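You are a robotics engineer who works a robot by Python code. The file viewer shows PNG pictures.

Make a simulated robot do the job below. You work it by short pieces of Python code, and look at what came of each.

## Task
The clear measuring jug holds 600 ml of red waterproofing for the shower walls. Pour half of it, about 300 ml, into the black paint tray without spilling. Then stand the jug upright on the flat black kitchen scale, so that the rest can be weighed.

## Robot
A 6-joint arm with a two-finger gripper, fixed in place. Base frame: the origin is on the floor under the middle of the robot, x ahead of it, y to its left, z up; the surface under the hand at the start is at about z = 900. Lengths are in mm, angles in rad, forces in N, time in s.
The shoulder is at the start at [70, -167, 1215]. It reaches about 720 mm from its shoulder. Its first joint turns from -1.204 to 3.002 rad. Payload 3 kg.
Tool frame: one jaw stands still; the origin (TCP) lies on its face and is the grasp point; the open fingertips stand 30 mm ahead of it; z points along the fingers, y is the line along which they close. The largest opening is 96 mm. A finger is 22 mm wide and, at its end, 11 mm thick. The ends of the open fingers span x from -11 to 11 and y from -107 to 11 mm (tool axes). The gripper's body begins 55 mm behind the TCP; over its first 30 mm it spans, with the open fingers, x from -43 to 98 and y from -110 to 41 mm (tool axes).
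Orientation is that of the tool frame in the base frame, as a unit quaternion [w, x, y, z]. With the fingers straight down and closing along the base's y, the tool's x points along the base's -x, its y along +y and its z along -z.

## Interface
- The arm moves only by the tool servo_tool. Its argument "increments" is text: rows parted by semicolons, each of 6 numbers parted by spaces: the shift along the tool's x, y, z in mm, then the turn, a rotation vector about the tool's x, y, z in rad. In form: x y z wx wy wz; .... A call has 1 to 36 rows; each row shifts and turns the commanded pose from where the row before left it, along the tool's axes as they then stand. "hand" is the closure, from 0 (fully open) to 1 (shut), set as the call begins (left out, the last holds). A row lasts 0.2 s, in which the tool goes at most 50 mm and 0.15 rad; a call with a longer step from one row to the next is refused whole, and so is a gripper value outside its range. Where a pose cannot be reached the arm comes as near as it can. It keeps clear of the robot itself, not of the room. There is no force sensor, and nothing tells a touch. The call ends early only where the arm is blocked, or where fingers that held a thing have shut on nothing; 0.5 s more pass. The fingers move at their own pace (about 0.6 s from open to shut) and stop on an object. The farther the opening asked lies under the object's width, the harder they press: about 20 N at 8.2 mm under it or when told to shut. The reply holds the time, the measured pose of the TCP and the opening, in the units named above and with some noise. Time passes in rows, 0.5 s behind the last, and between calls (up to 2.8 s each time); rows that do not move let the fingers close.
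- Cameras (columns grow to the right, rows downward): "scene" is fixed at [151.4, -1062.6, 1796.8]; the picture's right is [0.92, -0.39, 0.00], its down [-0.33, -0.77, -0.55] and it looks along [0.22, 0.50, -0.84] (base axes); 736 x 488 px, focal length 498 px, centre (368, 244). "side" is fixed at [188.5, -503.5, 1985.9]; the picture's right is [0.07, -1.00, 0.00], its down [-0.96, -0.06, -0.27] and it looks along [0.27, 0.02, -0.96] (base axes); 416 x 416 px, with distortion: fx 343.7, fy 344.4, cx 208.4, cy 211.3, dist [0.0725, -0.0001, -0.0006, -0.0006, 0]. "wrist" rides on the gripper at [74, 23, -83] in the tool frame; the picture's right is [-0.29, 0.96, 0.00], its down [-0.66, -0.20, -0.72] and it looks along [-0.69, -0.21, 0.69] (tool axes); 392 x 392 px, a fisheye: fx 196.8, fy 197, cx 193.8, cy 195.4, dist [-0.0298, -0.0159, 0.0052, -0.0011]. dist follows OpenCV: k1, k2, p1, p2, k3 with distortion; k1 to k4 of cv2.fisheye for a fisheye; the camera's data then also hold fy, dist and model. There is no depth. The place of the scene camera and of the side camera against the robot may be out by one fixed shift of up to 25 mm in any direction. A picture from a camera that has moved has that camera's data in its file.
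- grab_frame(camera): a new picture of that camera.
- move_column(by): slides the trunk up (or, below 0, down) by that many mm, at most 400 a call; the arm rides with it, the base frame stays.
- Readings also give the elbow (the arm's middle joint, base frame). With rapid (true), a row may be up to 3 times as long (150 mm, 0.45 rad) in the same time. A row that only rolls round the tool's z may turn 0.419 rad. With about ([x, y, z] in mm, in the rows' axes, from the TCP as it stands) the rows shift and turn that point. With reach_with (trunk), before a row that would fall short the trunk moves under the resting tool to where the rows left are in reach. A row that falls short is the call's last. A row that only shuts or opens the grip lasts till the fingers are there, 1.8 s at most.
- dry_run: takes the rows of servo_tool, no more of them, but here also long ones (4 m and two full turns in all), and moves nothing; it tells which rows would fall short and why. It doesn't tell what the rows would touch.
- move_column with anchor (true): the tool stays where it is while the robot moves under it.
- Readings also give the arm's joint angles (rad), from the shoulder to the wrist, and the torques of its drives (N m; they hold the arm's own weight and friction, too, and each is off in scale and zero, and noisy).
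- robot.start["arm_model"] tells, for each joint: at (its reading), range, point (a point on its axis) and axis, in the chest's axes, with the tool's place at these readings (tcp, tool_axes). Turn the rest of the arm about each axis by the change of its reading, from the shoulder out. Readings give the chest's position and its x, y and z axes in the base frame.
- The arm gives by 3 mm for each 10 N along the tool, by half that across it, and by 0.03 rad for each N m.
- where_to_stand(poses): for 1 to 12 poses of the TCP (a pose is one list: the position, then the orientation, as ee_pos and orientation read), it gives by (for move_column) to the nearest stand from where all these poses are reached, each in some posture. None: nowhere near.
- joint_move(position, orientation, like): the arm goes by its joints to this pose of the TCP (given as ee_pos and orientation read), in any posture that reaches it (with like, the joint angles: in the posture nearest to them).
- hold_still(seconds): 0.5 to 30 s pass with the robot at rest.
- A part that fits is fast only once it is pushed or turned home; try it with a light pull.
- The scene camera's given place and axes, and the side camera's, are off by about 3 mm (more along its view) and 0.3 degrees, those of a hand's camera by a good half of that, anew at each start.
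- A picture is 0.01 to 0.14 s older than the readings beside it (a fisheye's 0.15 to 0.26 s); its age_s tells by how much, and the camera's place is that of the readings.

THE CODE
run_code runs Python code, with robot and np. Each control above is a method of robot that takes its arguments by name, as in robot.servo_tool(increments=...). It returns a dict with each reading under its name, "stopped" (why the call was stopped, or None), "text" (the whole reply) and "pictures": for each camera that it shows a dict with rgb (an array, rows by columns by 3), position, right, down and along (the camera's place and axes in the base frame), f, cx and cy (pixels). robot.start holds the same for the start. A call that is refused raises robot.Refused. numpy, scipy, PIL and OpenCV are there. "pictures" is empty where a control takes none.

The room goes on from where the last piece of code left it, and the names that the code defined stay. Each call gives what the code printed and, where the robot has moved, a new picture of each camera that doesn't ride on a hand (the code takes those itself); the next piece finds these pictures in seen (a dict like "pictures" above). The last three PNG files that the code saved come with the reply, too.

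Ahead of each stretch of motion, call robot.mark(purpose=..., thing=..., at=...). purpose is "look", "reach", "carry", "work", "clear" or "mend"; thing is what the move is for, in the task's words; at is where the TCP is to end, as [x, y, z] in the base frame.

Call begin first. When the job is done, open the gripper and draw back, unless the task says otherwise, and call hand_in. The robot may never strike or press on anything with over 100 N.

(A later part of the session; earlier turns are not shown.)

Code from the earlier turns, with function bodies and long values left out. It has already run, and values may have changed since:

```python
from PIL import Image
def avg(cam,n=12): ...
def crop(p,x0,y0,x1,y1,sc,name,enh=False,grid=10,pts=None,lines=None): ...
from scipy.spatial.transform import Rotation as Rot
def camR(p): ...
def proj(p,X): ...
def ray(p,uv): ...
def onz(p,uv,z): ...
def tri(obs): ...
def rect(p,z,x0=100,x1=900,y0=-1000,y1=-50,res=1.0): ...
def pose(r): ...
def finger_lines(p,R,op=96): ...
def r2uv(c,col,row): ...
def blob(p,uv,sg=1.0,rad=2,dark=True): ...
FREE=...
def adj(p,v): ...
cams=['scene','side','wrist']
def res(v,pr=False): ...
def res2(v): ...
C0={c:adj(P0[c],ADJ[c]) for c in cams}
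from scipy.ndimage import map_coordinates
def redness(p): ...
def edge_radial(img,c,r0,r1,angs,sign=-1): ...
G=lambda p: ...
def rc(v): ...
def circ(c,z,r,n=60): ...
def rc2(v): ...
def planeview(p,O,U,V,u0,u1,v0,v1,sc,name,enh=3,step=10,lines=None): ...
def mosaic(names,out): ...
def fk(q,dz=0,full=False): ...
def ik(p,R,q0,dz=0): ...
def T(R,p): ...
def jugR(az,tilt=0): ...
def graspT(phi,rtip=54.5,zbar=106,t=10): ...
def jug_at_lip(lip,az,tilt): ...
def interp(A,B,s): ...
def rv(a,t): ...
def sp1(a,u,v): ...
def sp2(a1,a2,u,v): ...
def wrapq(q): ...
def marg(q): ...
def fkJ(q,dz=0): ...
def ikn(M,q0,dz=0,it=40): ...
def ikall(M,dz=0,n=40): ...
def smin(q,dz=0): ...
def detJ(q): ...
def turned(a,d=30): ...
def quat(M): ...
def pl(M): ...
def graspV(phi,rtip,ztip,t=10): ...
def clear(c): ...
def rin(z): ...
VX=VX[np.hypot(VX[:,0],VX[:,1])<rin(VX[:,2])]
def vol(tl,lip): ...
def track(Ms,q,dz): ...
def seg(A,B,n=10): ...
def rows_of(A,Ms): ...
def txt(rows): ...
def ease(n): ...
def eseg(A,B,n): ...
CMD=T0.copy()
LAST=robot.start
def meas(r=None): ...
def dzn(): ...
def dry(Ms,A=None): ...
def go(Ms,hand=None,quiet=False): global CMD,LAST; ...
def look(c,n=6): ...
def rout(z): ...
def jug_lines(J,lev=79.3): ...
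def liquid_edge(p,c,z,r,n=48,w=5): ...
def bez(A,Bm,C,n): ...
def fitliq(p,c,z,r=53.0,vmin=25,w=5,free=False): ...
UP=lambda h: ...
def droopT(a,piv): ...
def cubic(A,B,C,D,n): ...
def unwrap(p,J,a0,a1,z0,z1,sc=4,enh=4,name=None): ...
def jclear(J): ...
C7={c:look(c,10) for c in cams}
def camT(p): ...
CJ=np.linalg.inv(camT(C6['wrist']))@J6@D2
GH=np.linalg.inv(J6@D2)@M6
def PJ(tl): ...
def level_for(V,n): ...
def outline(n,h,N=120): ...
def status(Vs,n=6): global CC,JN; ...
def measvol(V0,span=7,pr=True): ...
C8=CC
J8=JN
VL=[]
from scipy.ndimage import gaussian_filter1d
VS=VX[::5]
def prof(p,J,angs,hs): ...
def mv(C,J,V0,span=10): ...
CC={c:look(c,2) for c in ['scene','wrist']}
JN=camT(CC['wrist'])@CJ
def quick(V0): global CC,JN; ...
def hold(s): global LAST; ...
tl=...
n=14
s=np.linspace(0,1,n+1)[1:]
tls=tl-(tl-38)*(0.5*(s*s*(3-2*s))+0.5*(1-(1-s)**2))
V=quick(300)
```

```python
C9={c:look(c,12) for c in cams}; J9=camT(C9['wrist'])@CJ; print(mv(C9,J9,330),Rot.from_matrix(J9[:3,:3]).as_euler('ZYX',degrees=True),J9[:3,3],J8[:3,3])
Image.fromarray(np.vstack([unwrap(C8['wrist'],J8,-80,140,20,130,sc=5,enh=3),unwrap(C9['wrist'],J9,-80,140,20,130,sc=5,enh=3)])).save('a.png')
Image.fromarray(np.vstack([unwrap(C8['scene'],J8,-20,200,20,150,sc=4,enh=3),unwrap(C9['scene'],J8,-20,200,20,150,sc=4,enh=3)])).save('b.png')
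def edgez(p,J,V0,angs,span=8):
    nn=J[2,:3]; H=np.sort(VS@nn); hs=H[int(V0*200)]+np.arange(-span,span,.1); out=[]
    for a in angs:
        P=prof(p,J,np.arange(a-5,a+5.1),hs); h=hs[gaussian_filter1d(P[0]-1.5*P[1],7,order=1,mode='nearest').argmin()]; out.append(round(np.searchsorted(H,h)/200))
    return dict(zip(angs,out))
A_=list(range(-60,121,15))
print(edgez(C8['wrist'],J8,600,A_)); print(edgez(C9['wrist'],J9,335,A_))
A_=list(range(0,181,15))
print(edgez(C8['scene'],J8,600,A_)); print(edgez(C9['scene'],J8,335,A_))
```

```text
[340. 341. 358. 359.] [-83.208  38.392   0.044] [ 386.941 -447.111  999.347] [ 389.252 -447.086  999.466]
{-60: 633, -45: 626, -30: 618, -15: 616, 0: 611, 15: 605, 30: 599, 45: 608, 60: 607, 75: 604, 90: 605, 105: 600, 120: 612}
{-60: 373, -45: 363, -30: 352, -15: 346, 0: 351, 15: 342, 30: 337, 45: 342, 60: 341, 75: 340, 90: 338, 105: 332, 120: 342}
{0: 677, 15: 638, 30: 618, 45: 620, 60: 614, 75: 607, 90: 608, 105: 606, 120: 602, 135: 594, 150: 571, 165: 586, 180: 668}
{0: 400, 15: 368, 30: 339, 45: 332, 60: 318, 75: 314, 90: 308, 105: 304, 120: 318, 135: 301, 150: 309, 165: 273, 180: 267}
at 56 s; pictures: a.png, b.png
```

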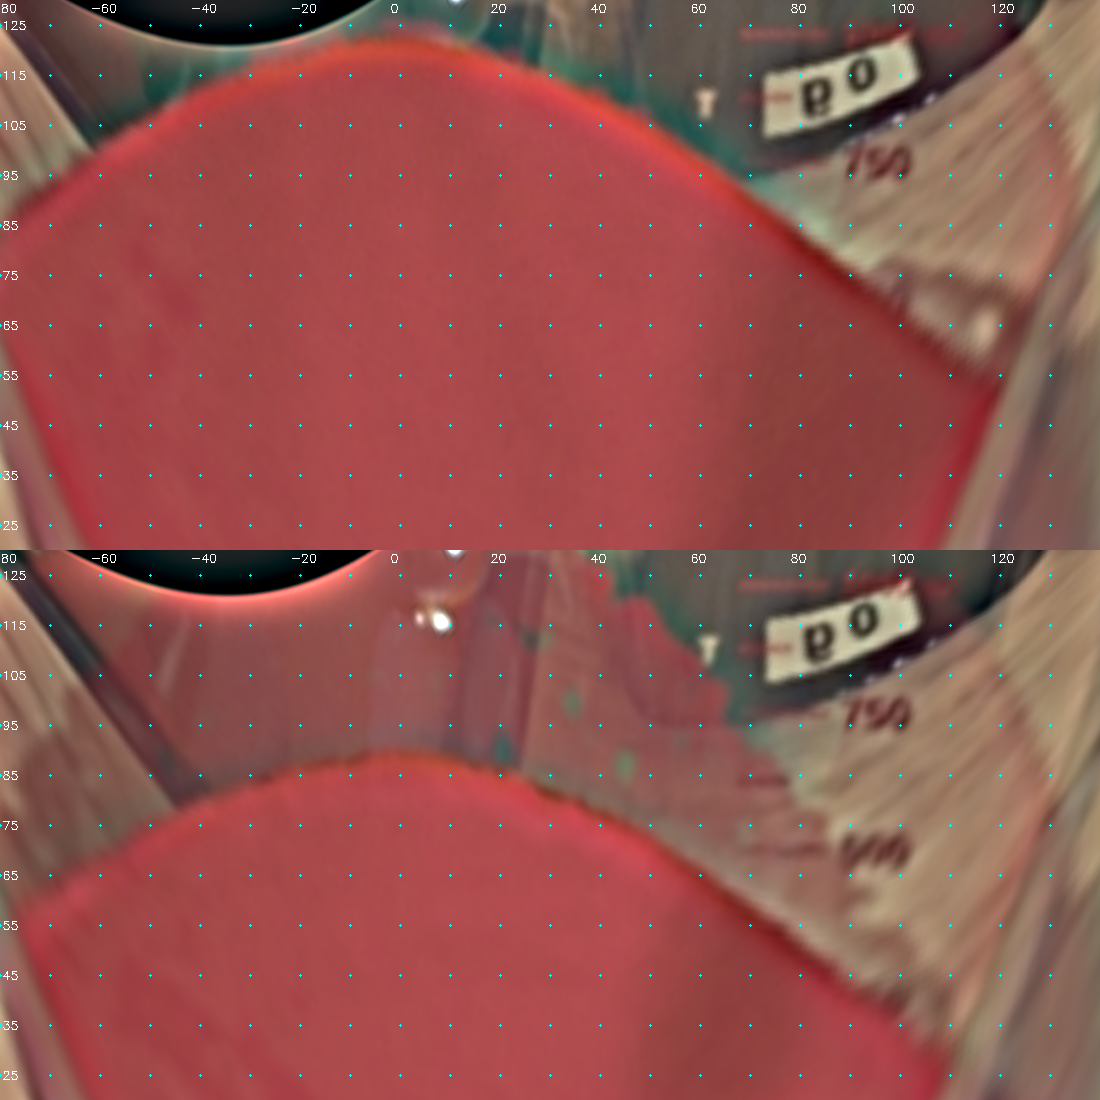

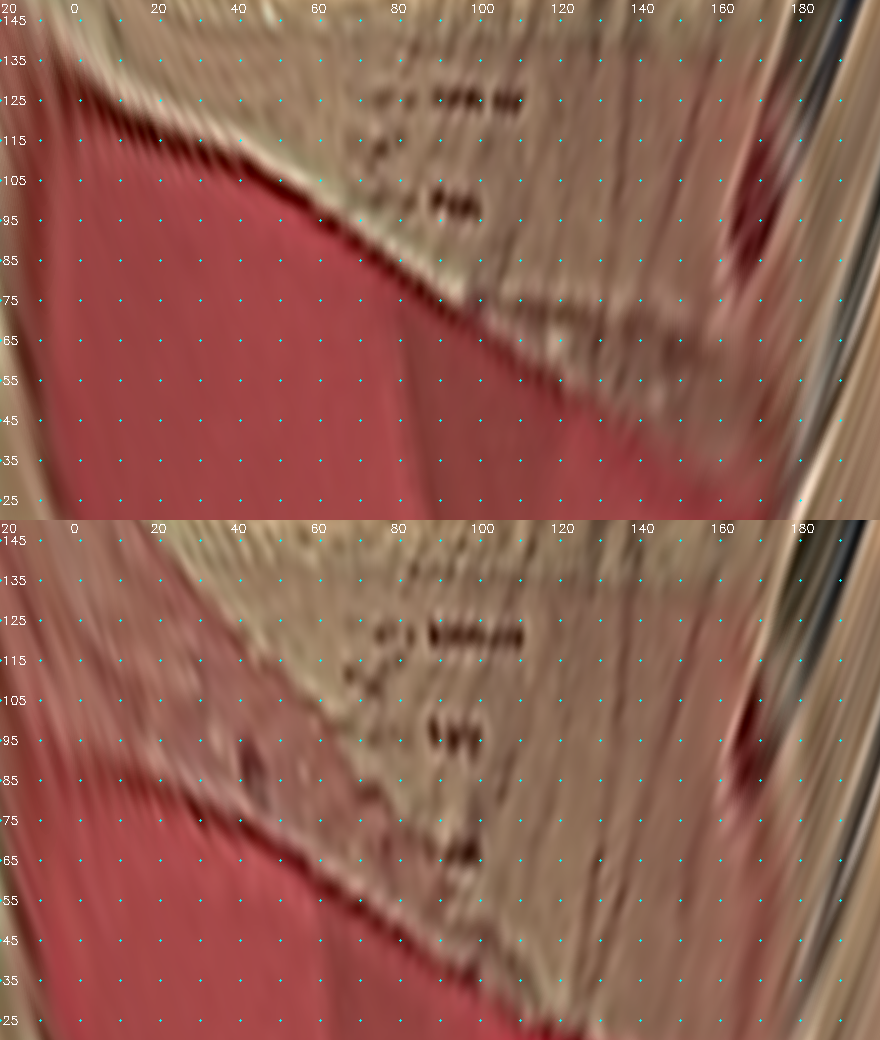

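```python
def quickw(V0):
    global CC,JN
    CC={c:look(c,2) for c in ['scene','wrist']}; JN=camT(CC['wrist'])@CJ
    o=mv(CC,JN,V0,8); print('  t',LAST['t'],'tilt',Rot.from_matrix(JN[:3,:3]).as_euler('ZYX',degrees=True).round(2),o); return float(o[:2].mean())
tl=65.3
robot.mark(purpose='work',thing='pour the last 30 ml of the half into the black paint tray',at=(PJ(tl)@GH)[:3,3].round(1).tolist())
go([PJ(t)@GH for t in 38+(tl-38)*ease(14)],quiet=True); V=quickw(315); th=0
while V>293 and th<3.6:
    d=float(np.clip((V-293)/16,0.5,1.2)); hold(d); th+=d; V=quickw(V-8)
n=14; s=np.linspace(0,1,n+1)[1:]; tls=tl-(tl-38)*(0.5*(s*s*(3-2*s))+0.5*(1-(1-s)**2))
go([PJ(t)@GH for t in tls],quiet=True); V=quickw(300)
hold(1.5); status([300],n=4); print(mv(CC,JN,300))
```

```text
t 59.8 stopped None err [ 0.4 -0.7 -0.7] rot(tool) [-0.    -0.006 -0.001] w 22.1
  t 59.8 tilt [-83.32  65.74  -0.37] [293. 295. 304. 304.]
  t 60.5 tilt [-83.31  65.7   -0.35] [289. 291. 305. 305.]
t 64.0 stopped None err [-2.   0.4 -0.9] rot(tool) [ 0.002 -0.004  0.004] w 22.1
  t 64.0 tilt [-83.14  38.16   0.12] [303. 305. 300. 303.]
jug ypr [-83.167  38.184   0.097] lip [ 404.552 -589.452 1070.468]
[295. 296. 314. 316.]
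at 66 s; pictures: scene, side, a.png, b.png, w.png
```

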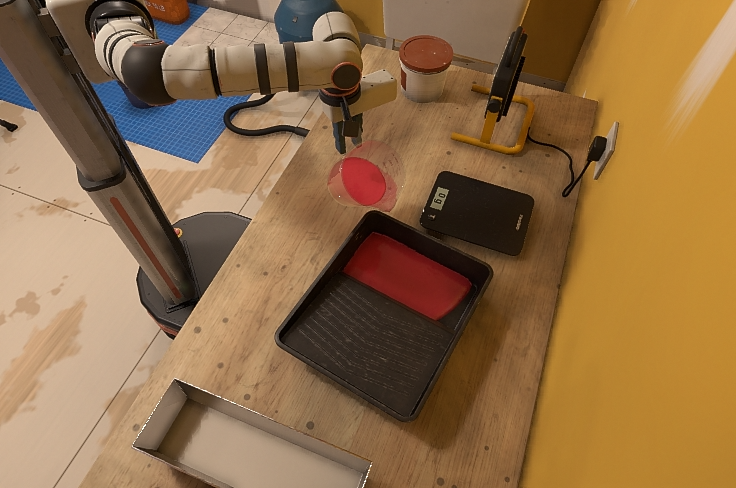

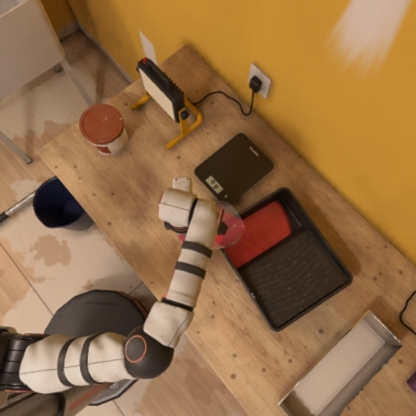

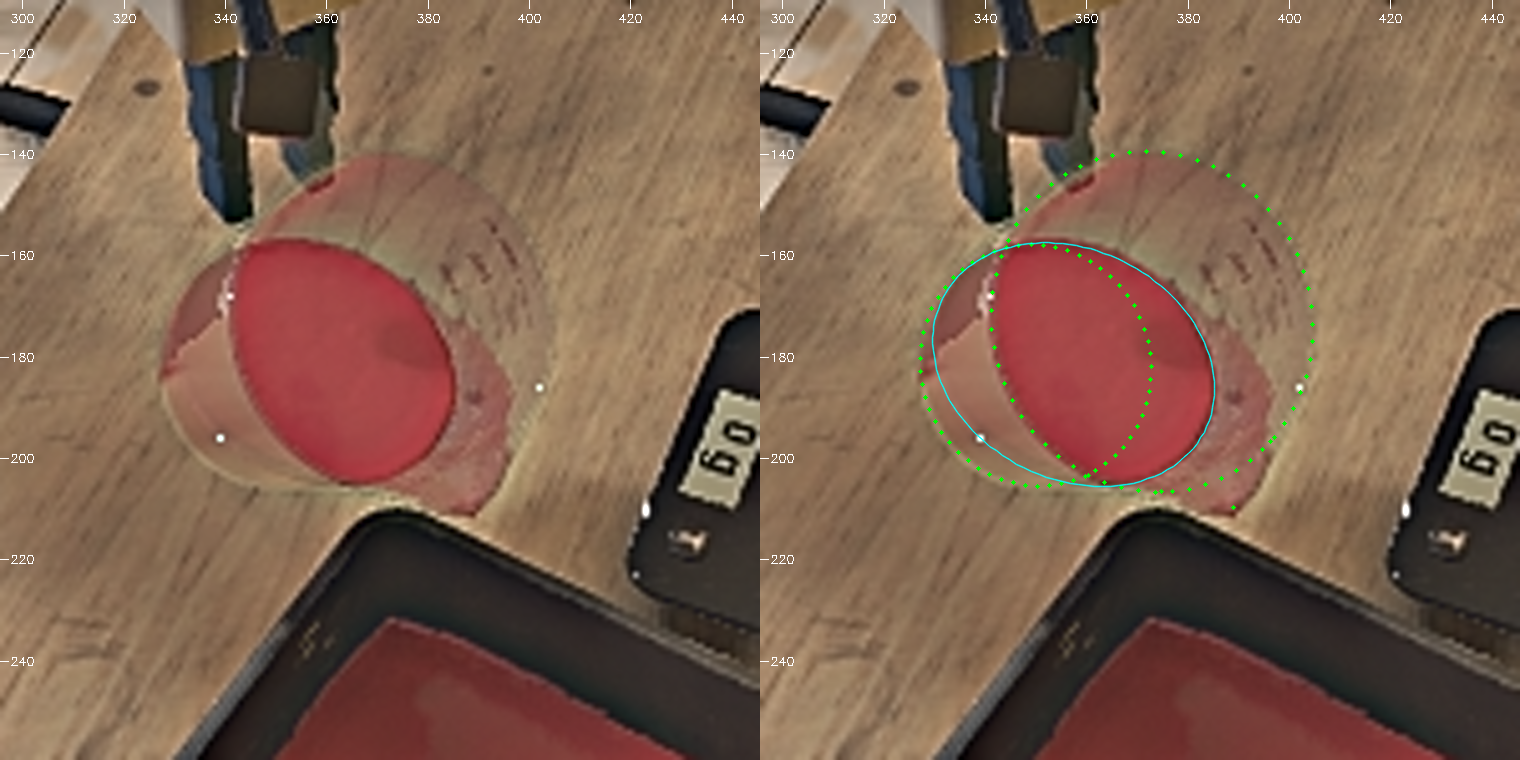

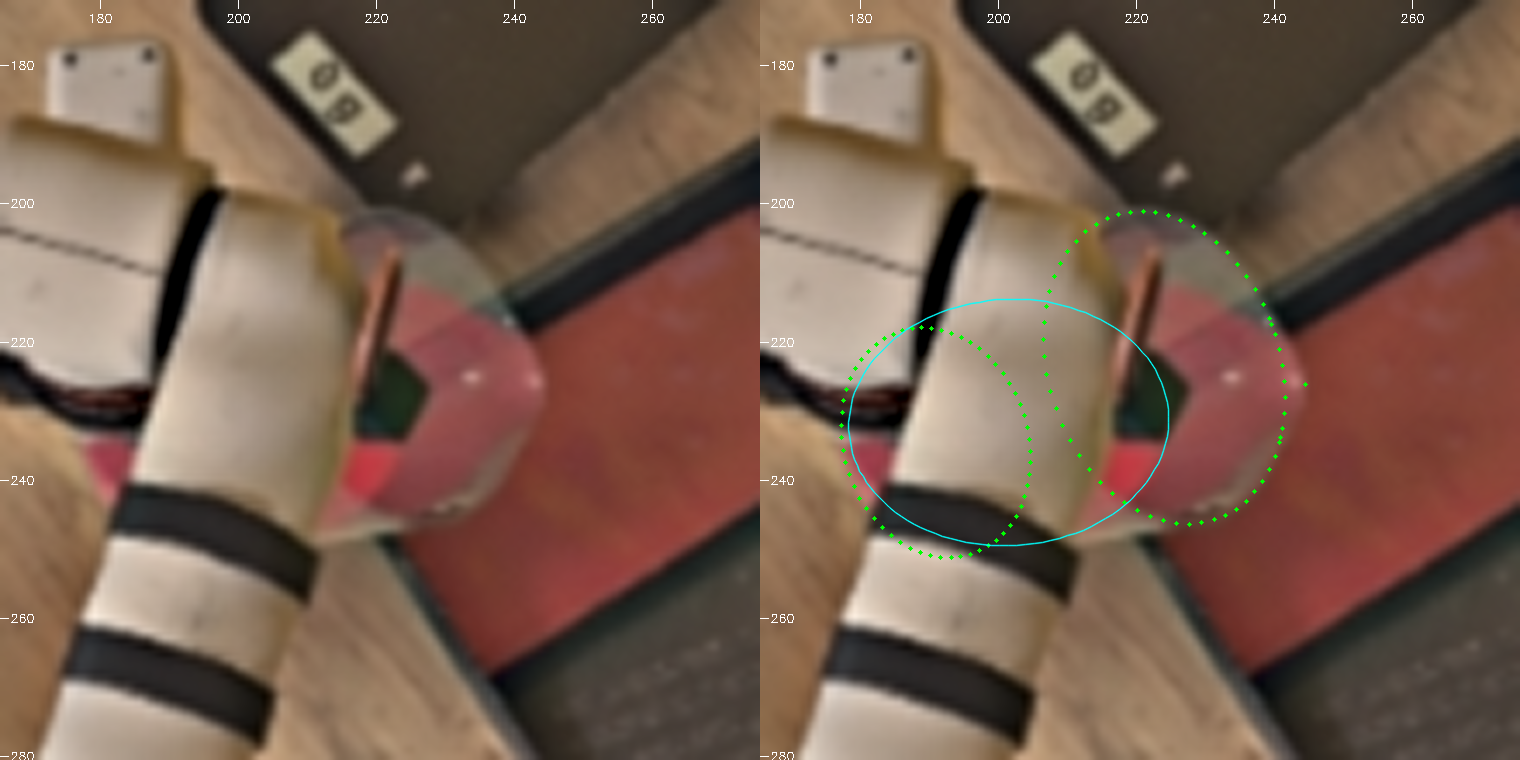

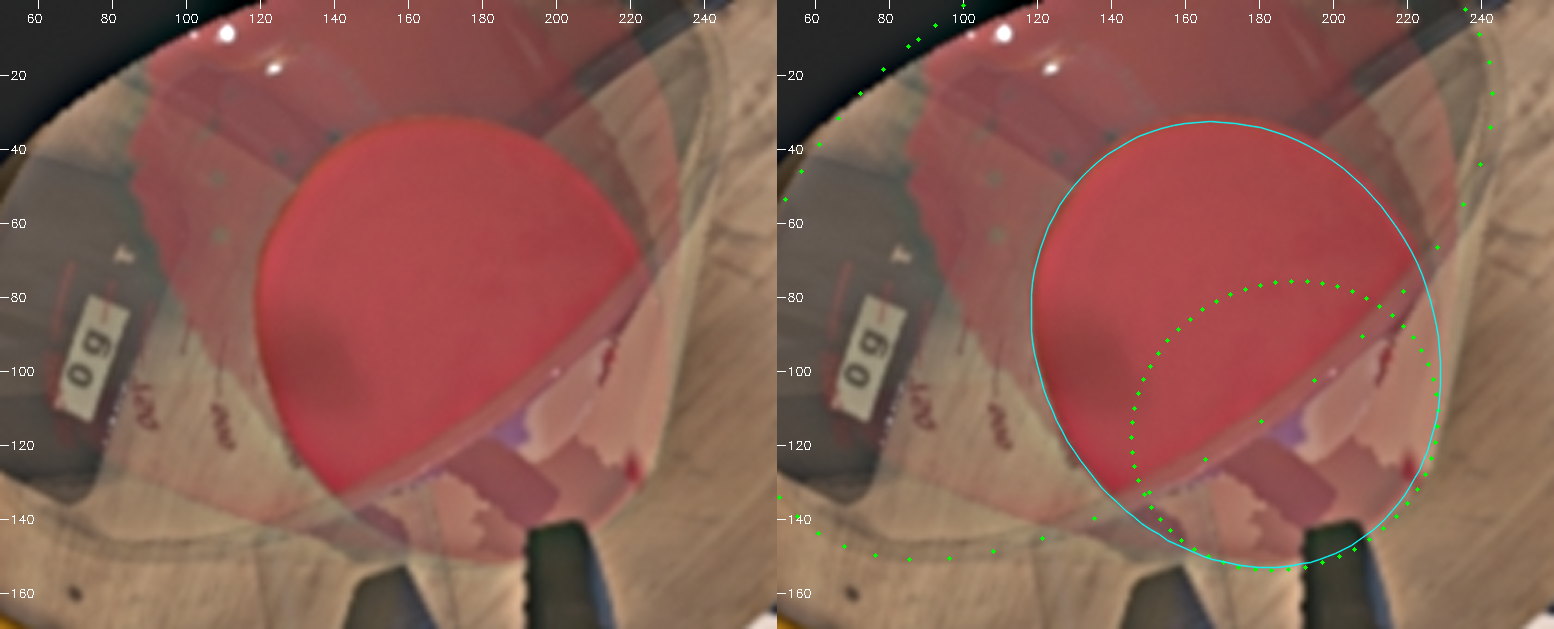

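```python
for c in [(633,-563),(637,-567),(641,-571)]:
    for az in [310,315,320,325,330]:
        q,e=ikn(T(jugR(az),[*c,917])@GH,[-1,2.3,0,.8,-.6,.5,.3],dzn()); print(c,az,q.round(2),round(marg(q),2),round(smin(q)))
print([ (k,tri([(C0[c],uv) for c,uv in FREE[k].items()])[0]) for k in ['T','disp']])
JS=T(jugR(320),[636,-566,918.])
Jn=PJ(38); Je=UP(8)@JS
e0=Rot.from_matrix(Jn[:3,:3]).as_euler('ZYX',degrees=True); e1=Rot.from_matrix(Je[:3,:3]).as_euler('ZYX',degrees=True)
a,d=Jn[:3,3],Je[:3,3]; b=a+[50,-45,-5]; c=d+[-5,3,80]
Js=[]
for s in ease(22):
    st=min(1,s/0.7); st=1-(1-st)**2; sy=1-(1-s)**1.5
    Js.append(T(Rot.from_euler('ZYX',e0+(e1-e0)*[sy,st,st],degrees=True).as_matrix(),(1-s)**3*a+3*s*(1-s)**2*b+3*s*s*(1-s)*c+s**3*d))
print([jclear(J) for J in Js]); Ms=[J@GH for J in Js]; dry(Ms+[UP(-2)@JS@GH])
print(track(Ms,np.array(LAST['joint angles']),dzn())[0].round(2))
```

```text
(633, -563) 310 [-1.16  2.46  0.    0.79 -0.79  0.5   0.74] -0.01 39
(633, -563) 315 [-1.13  2.4   0.    0.84 -0.75  0.43  0.59] 0.02 37
(633, -563) 320 [-1.1   2.35  0.    0.88 -0.67  0.38  0.39] 0.05 35
(633, -563) 325 [-1.09  2.29  0.    0.9  -0.53  0.33  0.14] 0.06 33
(633, -563) 330 [-1.08  2.24  0.    0.93 -0.33  0.3  -0.16] 0.07 32
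(637, -567) 310 [-1.2   2.46  0.    0.74 -0.73  0.51  0.69] -0.05 39
(637, -567) 315 [-1.16  2.41  0.    0.8  -0.69  0.44  0.54] -0.01 37
(637, -567) 320 [-1.14  2.35  0.    0.84 -0.59  0.38  0.33] 0.02 35
(637, -567) 325 [-1.12  2.3   0.    0.87 -0.45  0.34  0.08] 0.03 33
(637, -567) 330 [-1.12  2.25  0.    0.89 -0.25  0.32 -0.22] 0.03 32
(641, -571) 310 [-1.23  2.47  0.    0.69 -0.67  0.52  0.64] -0.08 38
(641, -571) 315 [-1.2   2.41  0.    0.75 -0.62  0.45  0.48] -0.04 37
(641, -571) 320 [-1.17  2.36  0.    0.79 -0.52  0.39  0.28] -0.02 35
(641, -571) 325 [-1.16  2.31  0.    0.82 -0.37  0.35  0.02] -0.01 34
(641, -571) 330 [-1.16  2.26  0.    0.85 -0.17  0.33 -0.27] -0.0 34
[('T', array([ 536.139, -542.205,  919.375])), ('disp', array([ 572.864, -502.962,  917.808]))]
[(14.9, 969.9), (12.7, 970.9), (8.9, 972.6), (8.9, 974.8), (11.9, 977.4), (15.7, 980.4), (20.1, 983.3), (24.7, 986.0), (29.7, 987.8), (36.1, 988.7), (44.3, 988.1), (53.6, 985.9), (63.1, 981.9), (72.1, 976.2), (80.2, 969.1), (86.4, 961.3), (90.8, 953.0), (93.5, 944.9), (94.8, 937.5), (95.2, 931.4), (95.2, 927.4), (95.1, 926.0)]
max step 20.5 0.094 model [np.float64(0.1), np.float64(0.02), 35] [-1.13  2.35  0.    0.85 -0.61  0.38  0.35] dq 0.15
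every row is in reach
[[-0.18  2.01  0.    1.32 -1.16  1.49  1.22]
 [-0.18  2.02  0.    1.34 -1.18  1.47  1.23]
 [-0.18  2.04  0.    1.37 -1.21  1.44  1.24]
 [-0.19  2.07  0.    1.41 -1.24  1.4   1.25]
 [-0.21  2.1   0.    1.46 -1.29  1.34  1.26]
 [-0.23  2.13  0.    1.49 -1.33  1.27  1.27]
 [-0.26  2.17  0.    1.51 -1.38  1.2   1.28]
 [-0.31  2.2   0.    1.52 -1.42  1.11  1.28]
 [-0.36  2.23  0.    1.51 -1.46  1.02  1.28]
 [-0.42  2.26  0.    1.47 -1.48  0.93  1.26]
 [-0.49  2.28  0.    1.42 -1.48  0.84  1.22]
 [-0.57  2.3   0.    1.35 -1.44  0.74  1.15]
 [-0.65  2.31  0.    1.26 -1.36  0.66  1.05]
 [-0.73  2.33  0.    1.16 -1.24  0.59  0.92]
 [-0.82  2.33  0.    1.07 -1.1   0.54  0.77]
 [-0.89  2.34  0.    0.99 -0.96  0.5   0.64]
 [-0.96  2.34  0.    0.94 -0.85  0.47  0.53]
 [-1.01  2.35  0.    0.9  -0.76  0.45  0.45]
 [-1.05  2.35  0.    0.87 -0.7   0.43  0.4 ]
 [-1.08  2.35  0.    0.86 -0.66  0.41  0.37]
 [-1.09  2.35  0.    0.85 -0.64  0.4   0.36]
 [-1.1   2.35  0.    0.85 -0.63  0.4   0.35]]
at 69 s; pictures: scene, side
```

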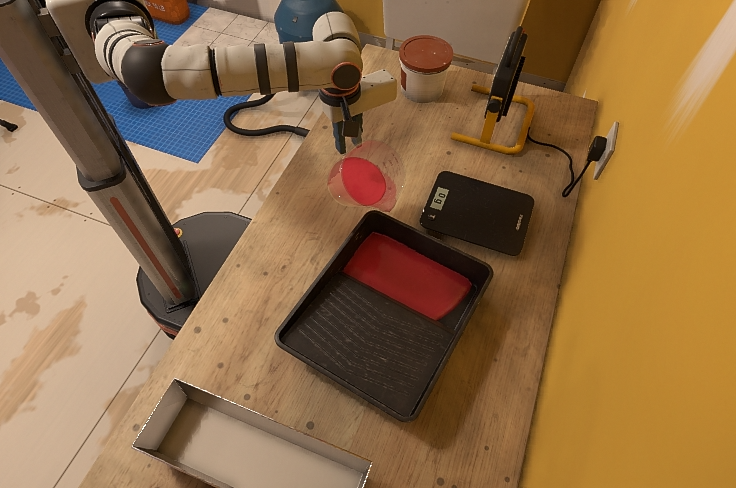

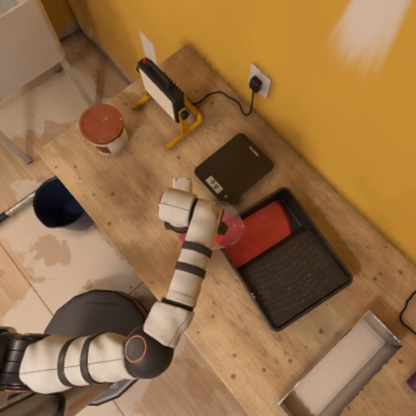

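```python
JS=T(jugR(320),[636,-566,918.]); Je=UP(1.0)@JS
a,d=Jn[:3,3],Je[:3,3]; b=a+[45,-40,22]; c=d+[0,0,70]
Js=[]
for s in ease(23):
    st=min(1,s/0.7); st=1-(1-st)**2; sy=1-(1-s)**1.7
    Js.append(T(Rot.from_euler('ZYX',e0+(e1-e0)*[sy,st,st],degrees=True).as_matrix(),(1-s)**3*a+3*s*(1-s)**2*b+3*s*s*(1-s)*c+s**3*d))
print(min(jclear(J)[0] for J in Js)); Ms=[J@GH for J in Js]; dry(Ms)
robot.mark(purpose='carry',thing='clear measuring jug, onto the flat black kitchen scale',at=Ms[-1][:3,3].round(1).tolist())
go(Ms)
def scalepics():
    global CC,JN
    CC={c:look(c,6) for c in cams}; JN=camT(CC['wrist'])@CJ; print(Rot.from_matrix(JN[:3,:3]).as_euler('ZYX',degrees=True),JN[:3,3])
    u=np.array([-1,-1,0])/2**.5; v=np.array([1,-1,0])/2**.5
    for c in cams: planeview(CC[c],[572.5,-502.5,918],u,v,-45,70,-30,50,4.5,c+'_t.png',enh=0,step=1000)
    mosaic([c+'_t.png' for c in cams],'b.png')
    crop(CC['wrist'],0,0,392,392,2.5,'w.png',grid=20)
    crop(CC['scene'],390,90,560,270,5,'a.png',enh=1.3)
scalepics()
```

```text
12.2
max step 21.2 0.093 model [np.float64(0.1), np.float64(0.03), 35] [-1.12  2.35  0.    0.85 -0.62  0.39  0.35] dq 0.15
every row is in reach
t: 73.8
ee_pos: [565.2, -522.1, 1013.6]
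orientation: [0.122, 0.879, -0.329, 0.324]
grip_width: 22.1
joint angles: [-1.093, 2.351, 0.0, 0.874, -0.684, 0.389, 0.41]
joint torques: [18.44, 6.28, -0.37, -5.25, 0.84, -1.01, 0.04]
elbow: [246.7, -351.7, 1274.3]
joints allow a turn about the tool's z of: [2.618, -3.316]
trunk travel left (down, up): [-793.0, 147.0]
chest position: [2.4, -4.5, 1214.9]
chest axes: [[1.0, 0.0, -0.0017], [0.0, 1.0, 0.0032], [0.0017, -0.0032, 1.0]]
t 73.8 stopped None err [-0.1 -0.1  1.3] rot(tool) [-0.004 -0.001  0.007] w 22.1
[-40.493   0.201   0.006] [ 632.559 -566.725  918.37 ]
at 74 s; pictures: scene, side, b.png, w.png, a.png
```

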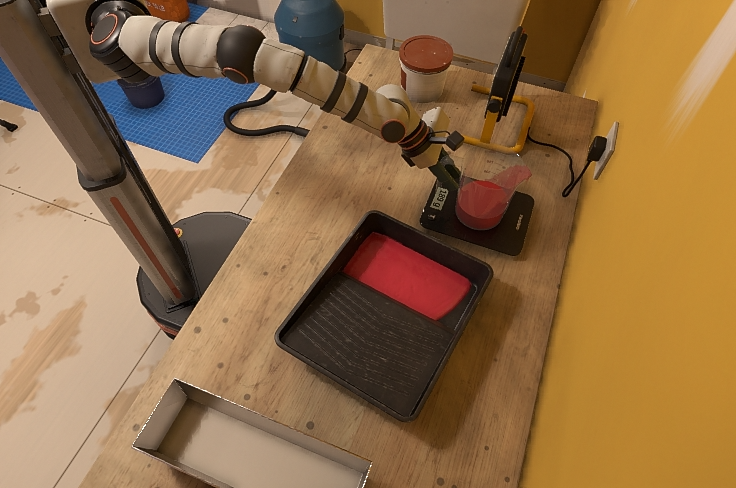

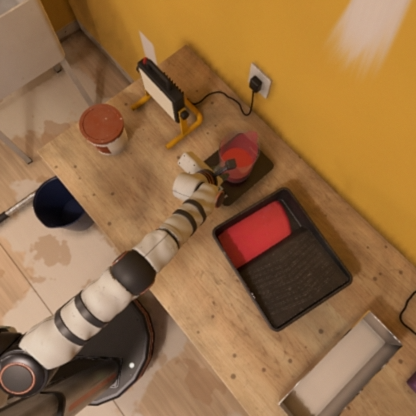

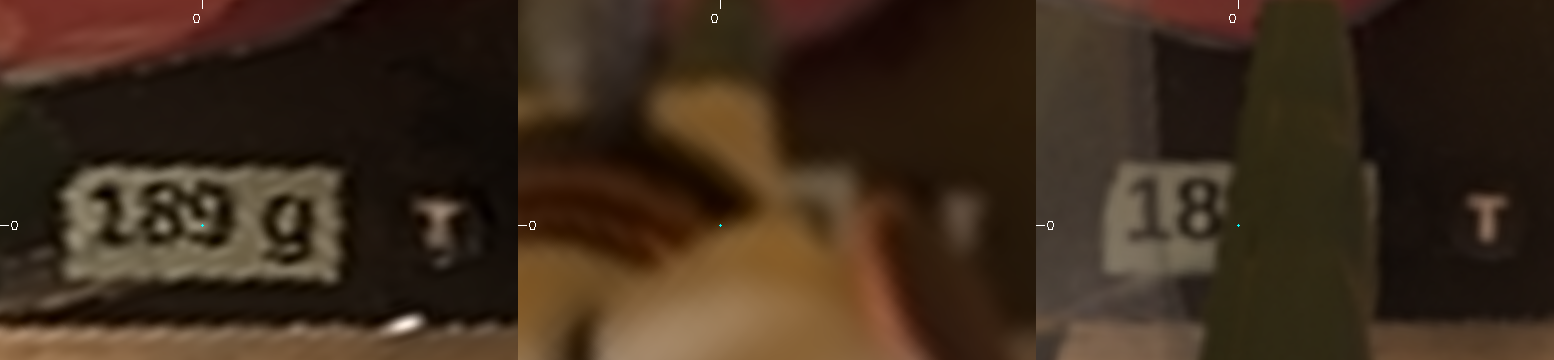

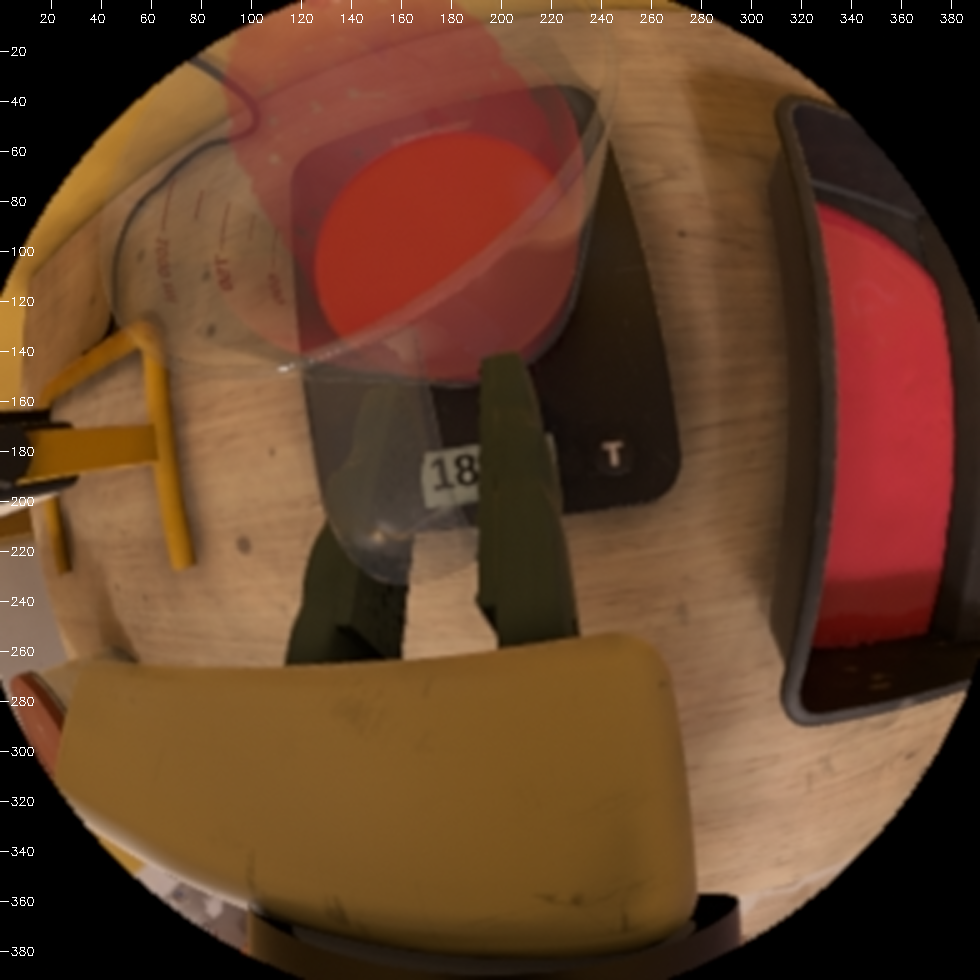

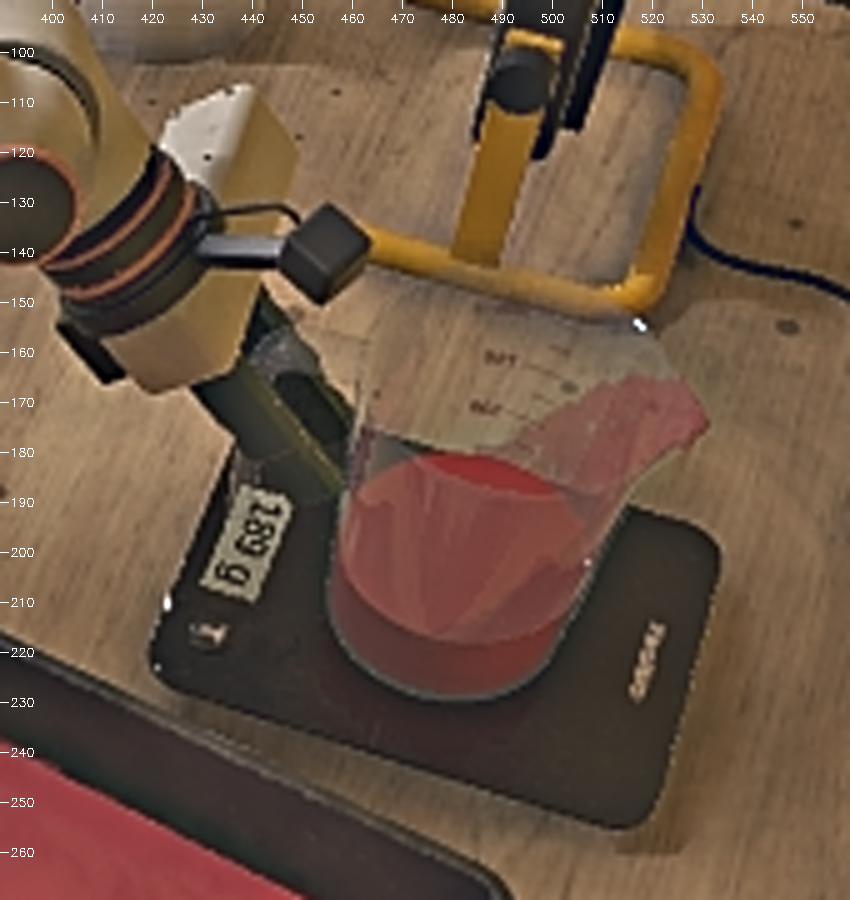

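```python
A=CMD.copy(); Ms=[A.copy()]
for i,s in enumerate(ease(10)):
    Ms.append(A@T(np.eye(3),[0,min(8,3.0*(i+1)),-125*s**1.3]))
dry(Ms)
robot.mark(purpose='clear',thing='clear measuring jug',at=Ms[-1][:3,3].round(1).tolist())
go(Ms,hand=0)
scalepics()
for c in cams:
    print(c,fitliq(CC[c],[634,-566],961,r=50.3,w=5).round(1))
JF=T(jugR(320),[*fitliq(CC['side'],[634,-566],961,r=50.3,w=5)[:2],918]); print(mv(CC,JF,300))
crop(CC['scene'],250,90,560,440,3,'a.png',grid=0)
```

```text
max step 20.3 0.0 model [np.float64(0.1), np.float64(0.03), 35] [-0.43  2.19  0.    1.38 -1.44  0.71  0.86] dq 0.14
every row is in reach
t: 77.4
ee_pos: [497.6, -475.1, 1107.4]
orientation: [0.122, 0.88, -0.325, 0.325]
grip_width: 96.0
joint angles: [-0.419, 2.196, 0.0, 1.388, -1.447, 0.714, 0.874]
joint torques: [12.09, 11.11, -0.49, -3.41, 0.65, -0.48, 0.17]
elbow: [153.1, -378.7, 1343.0]
joints allow a turn about the tool's z of: [2.094, -3.84]
trunk travel left (down, up): [-793.0, 147.0]
chest position: [1.9, -4.3, 1216.1]
chest axes: [[1.0, 0.0, -0.0006], [0.0, 1.0, 0.0026], [0.0006, -0.0026, 1.0]]
t 77.4 stopped None err [-0.9 -0.1  0.1] rot(tool) [-0.001  0.001  0.   ] w 96.0
[-40.164   0.119  -0.031] [ 566.353 -520.848 1013.263]
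scene [ 633.7 -565.3   50. ]
side [ 633.5 -566.5   46.7]
wrist [ 634.9 -566.3   51. ]
[317. 255. 304. 304.]
at 77 s; pictures: scene, side, b.png, w.png, a.png
```

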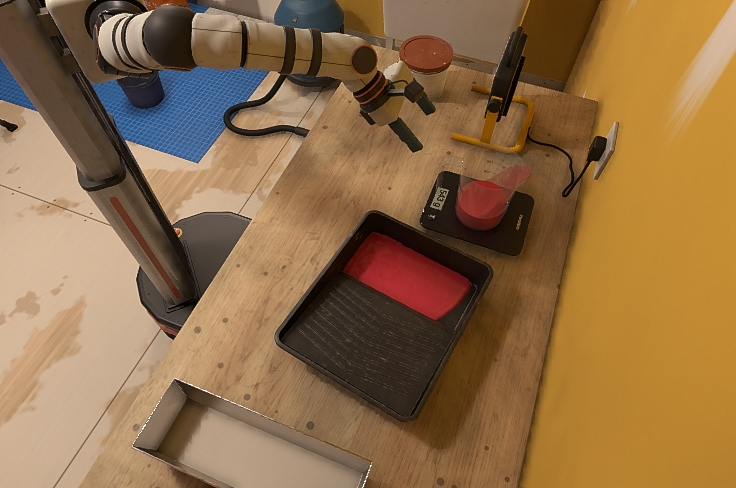

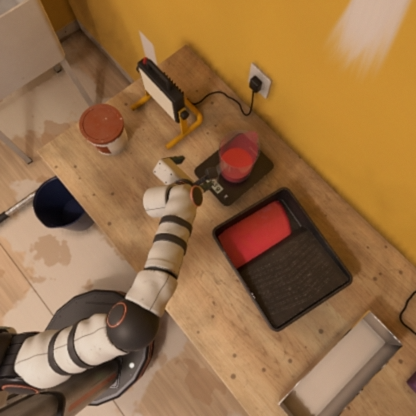

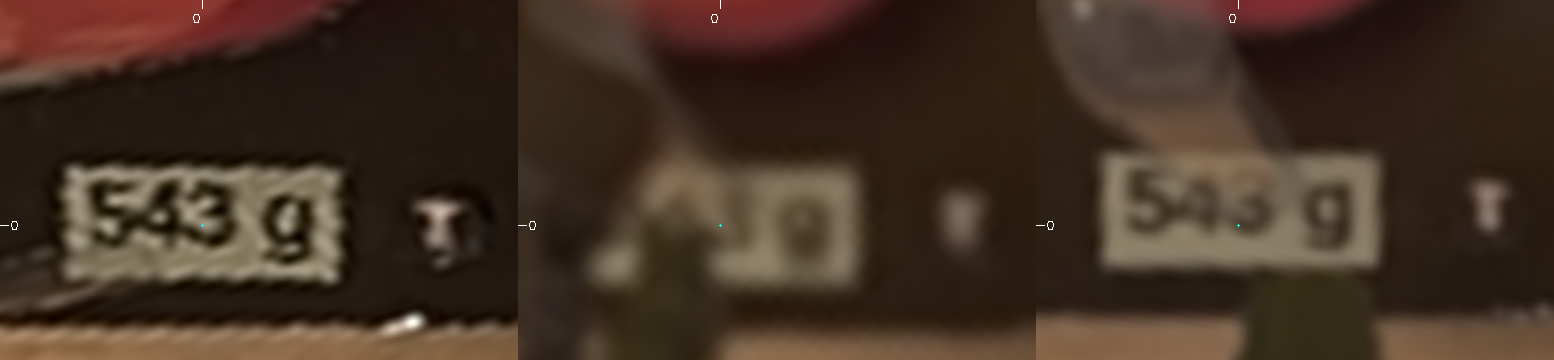

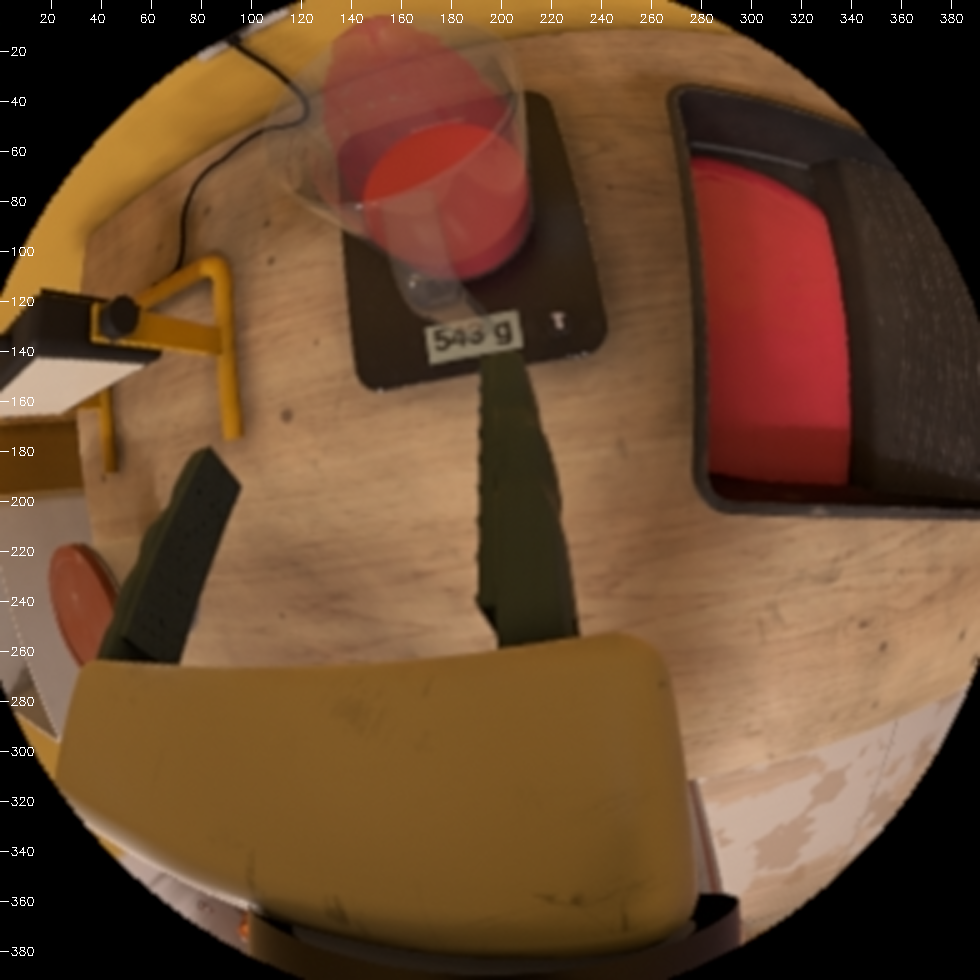

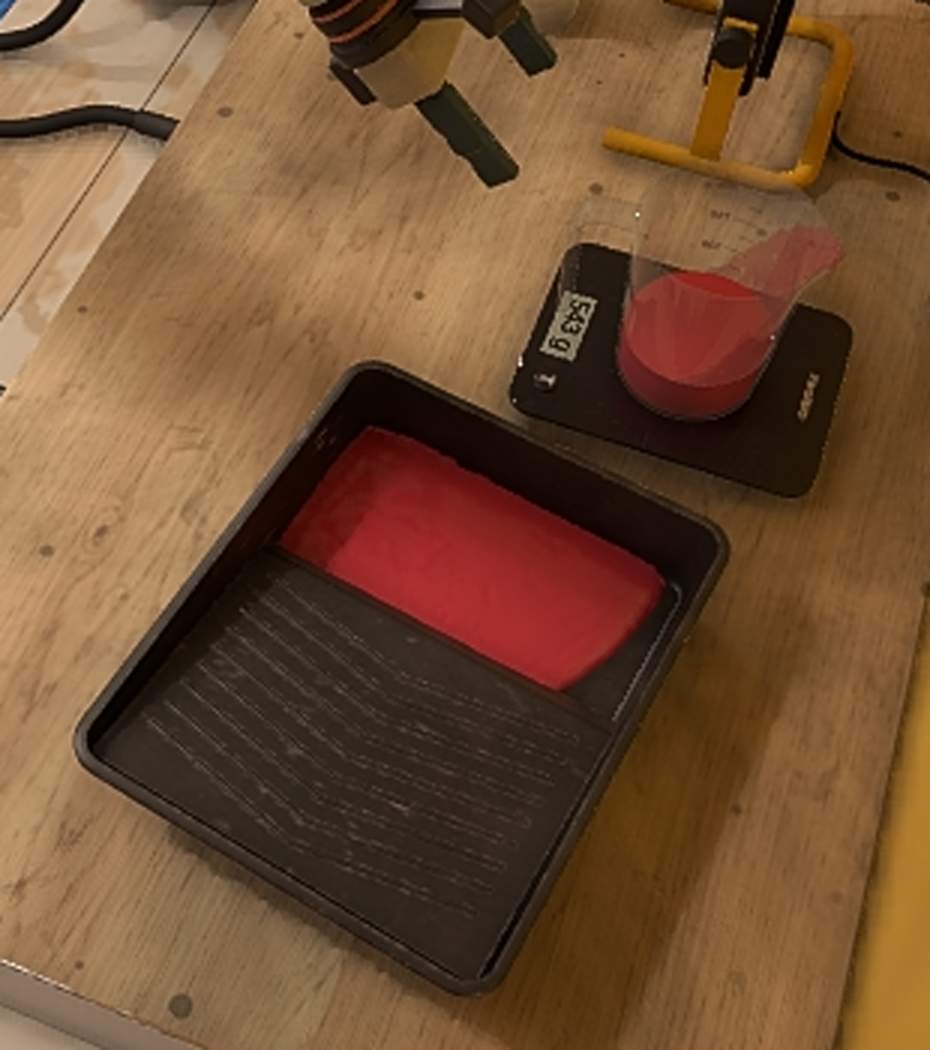

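Request:
hand_in()

```text
Handed in.
```

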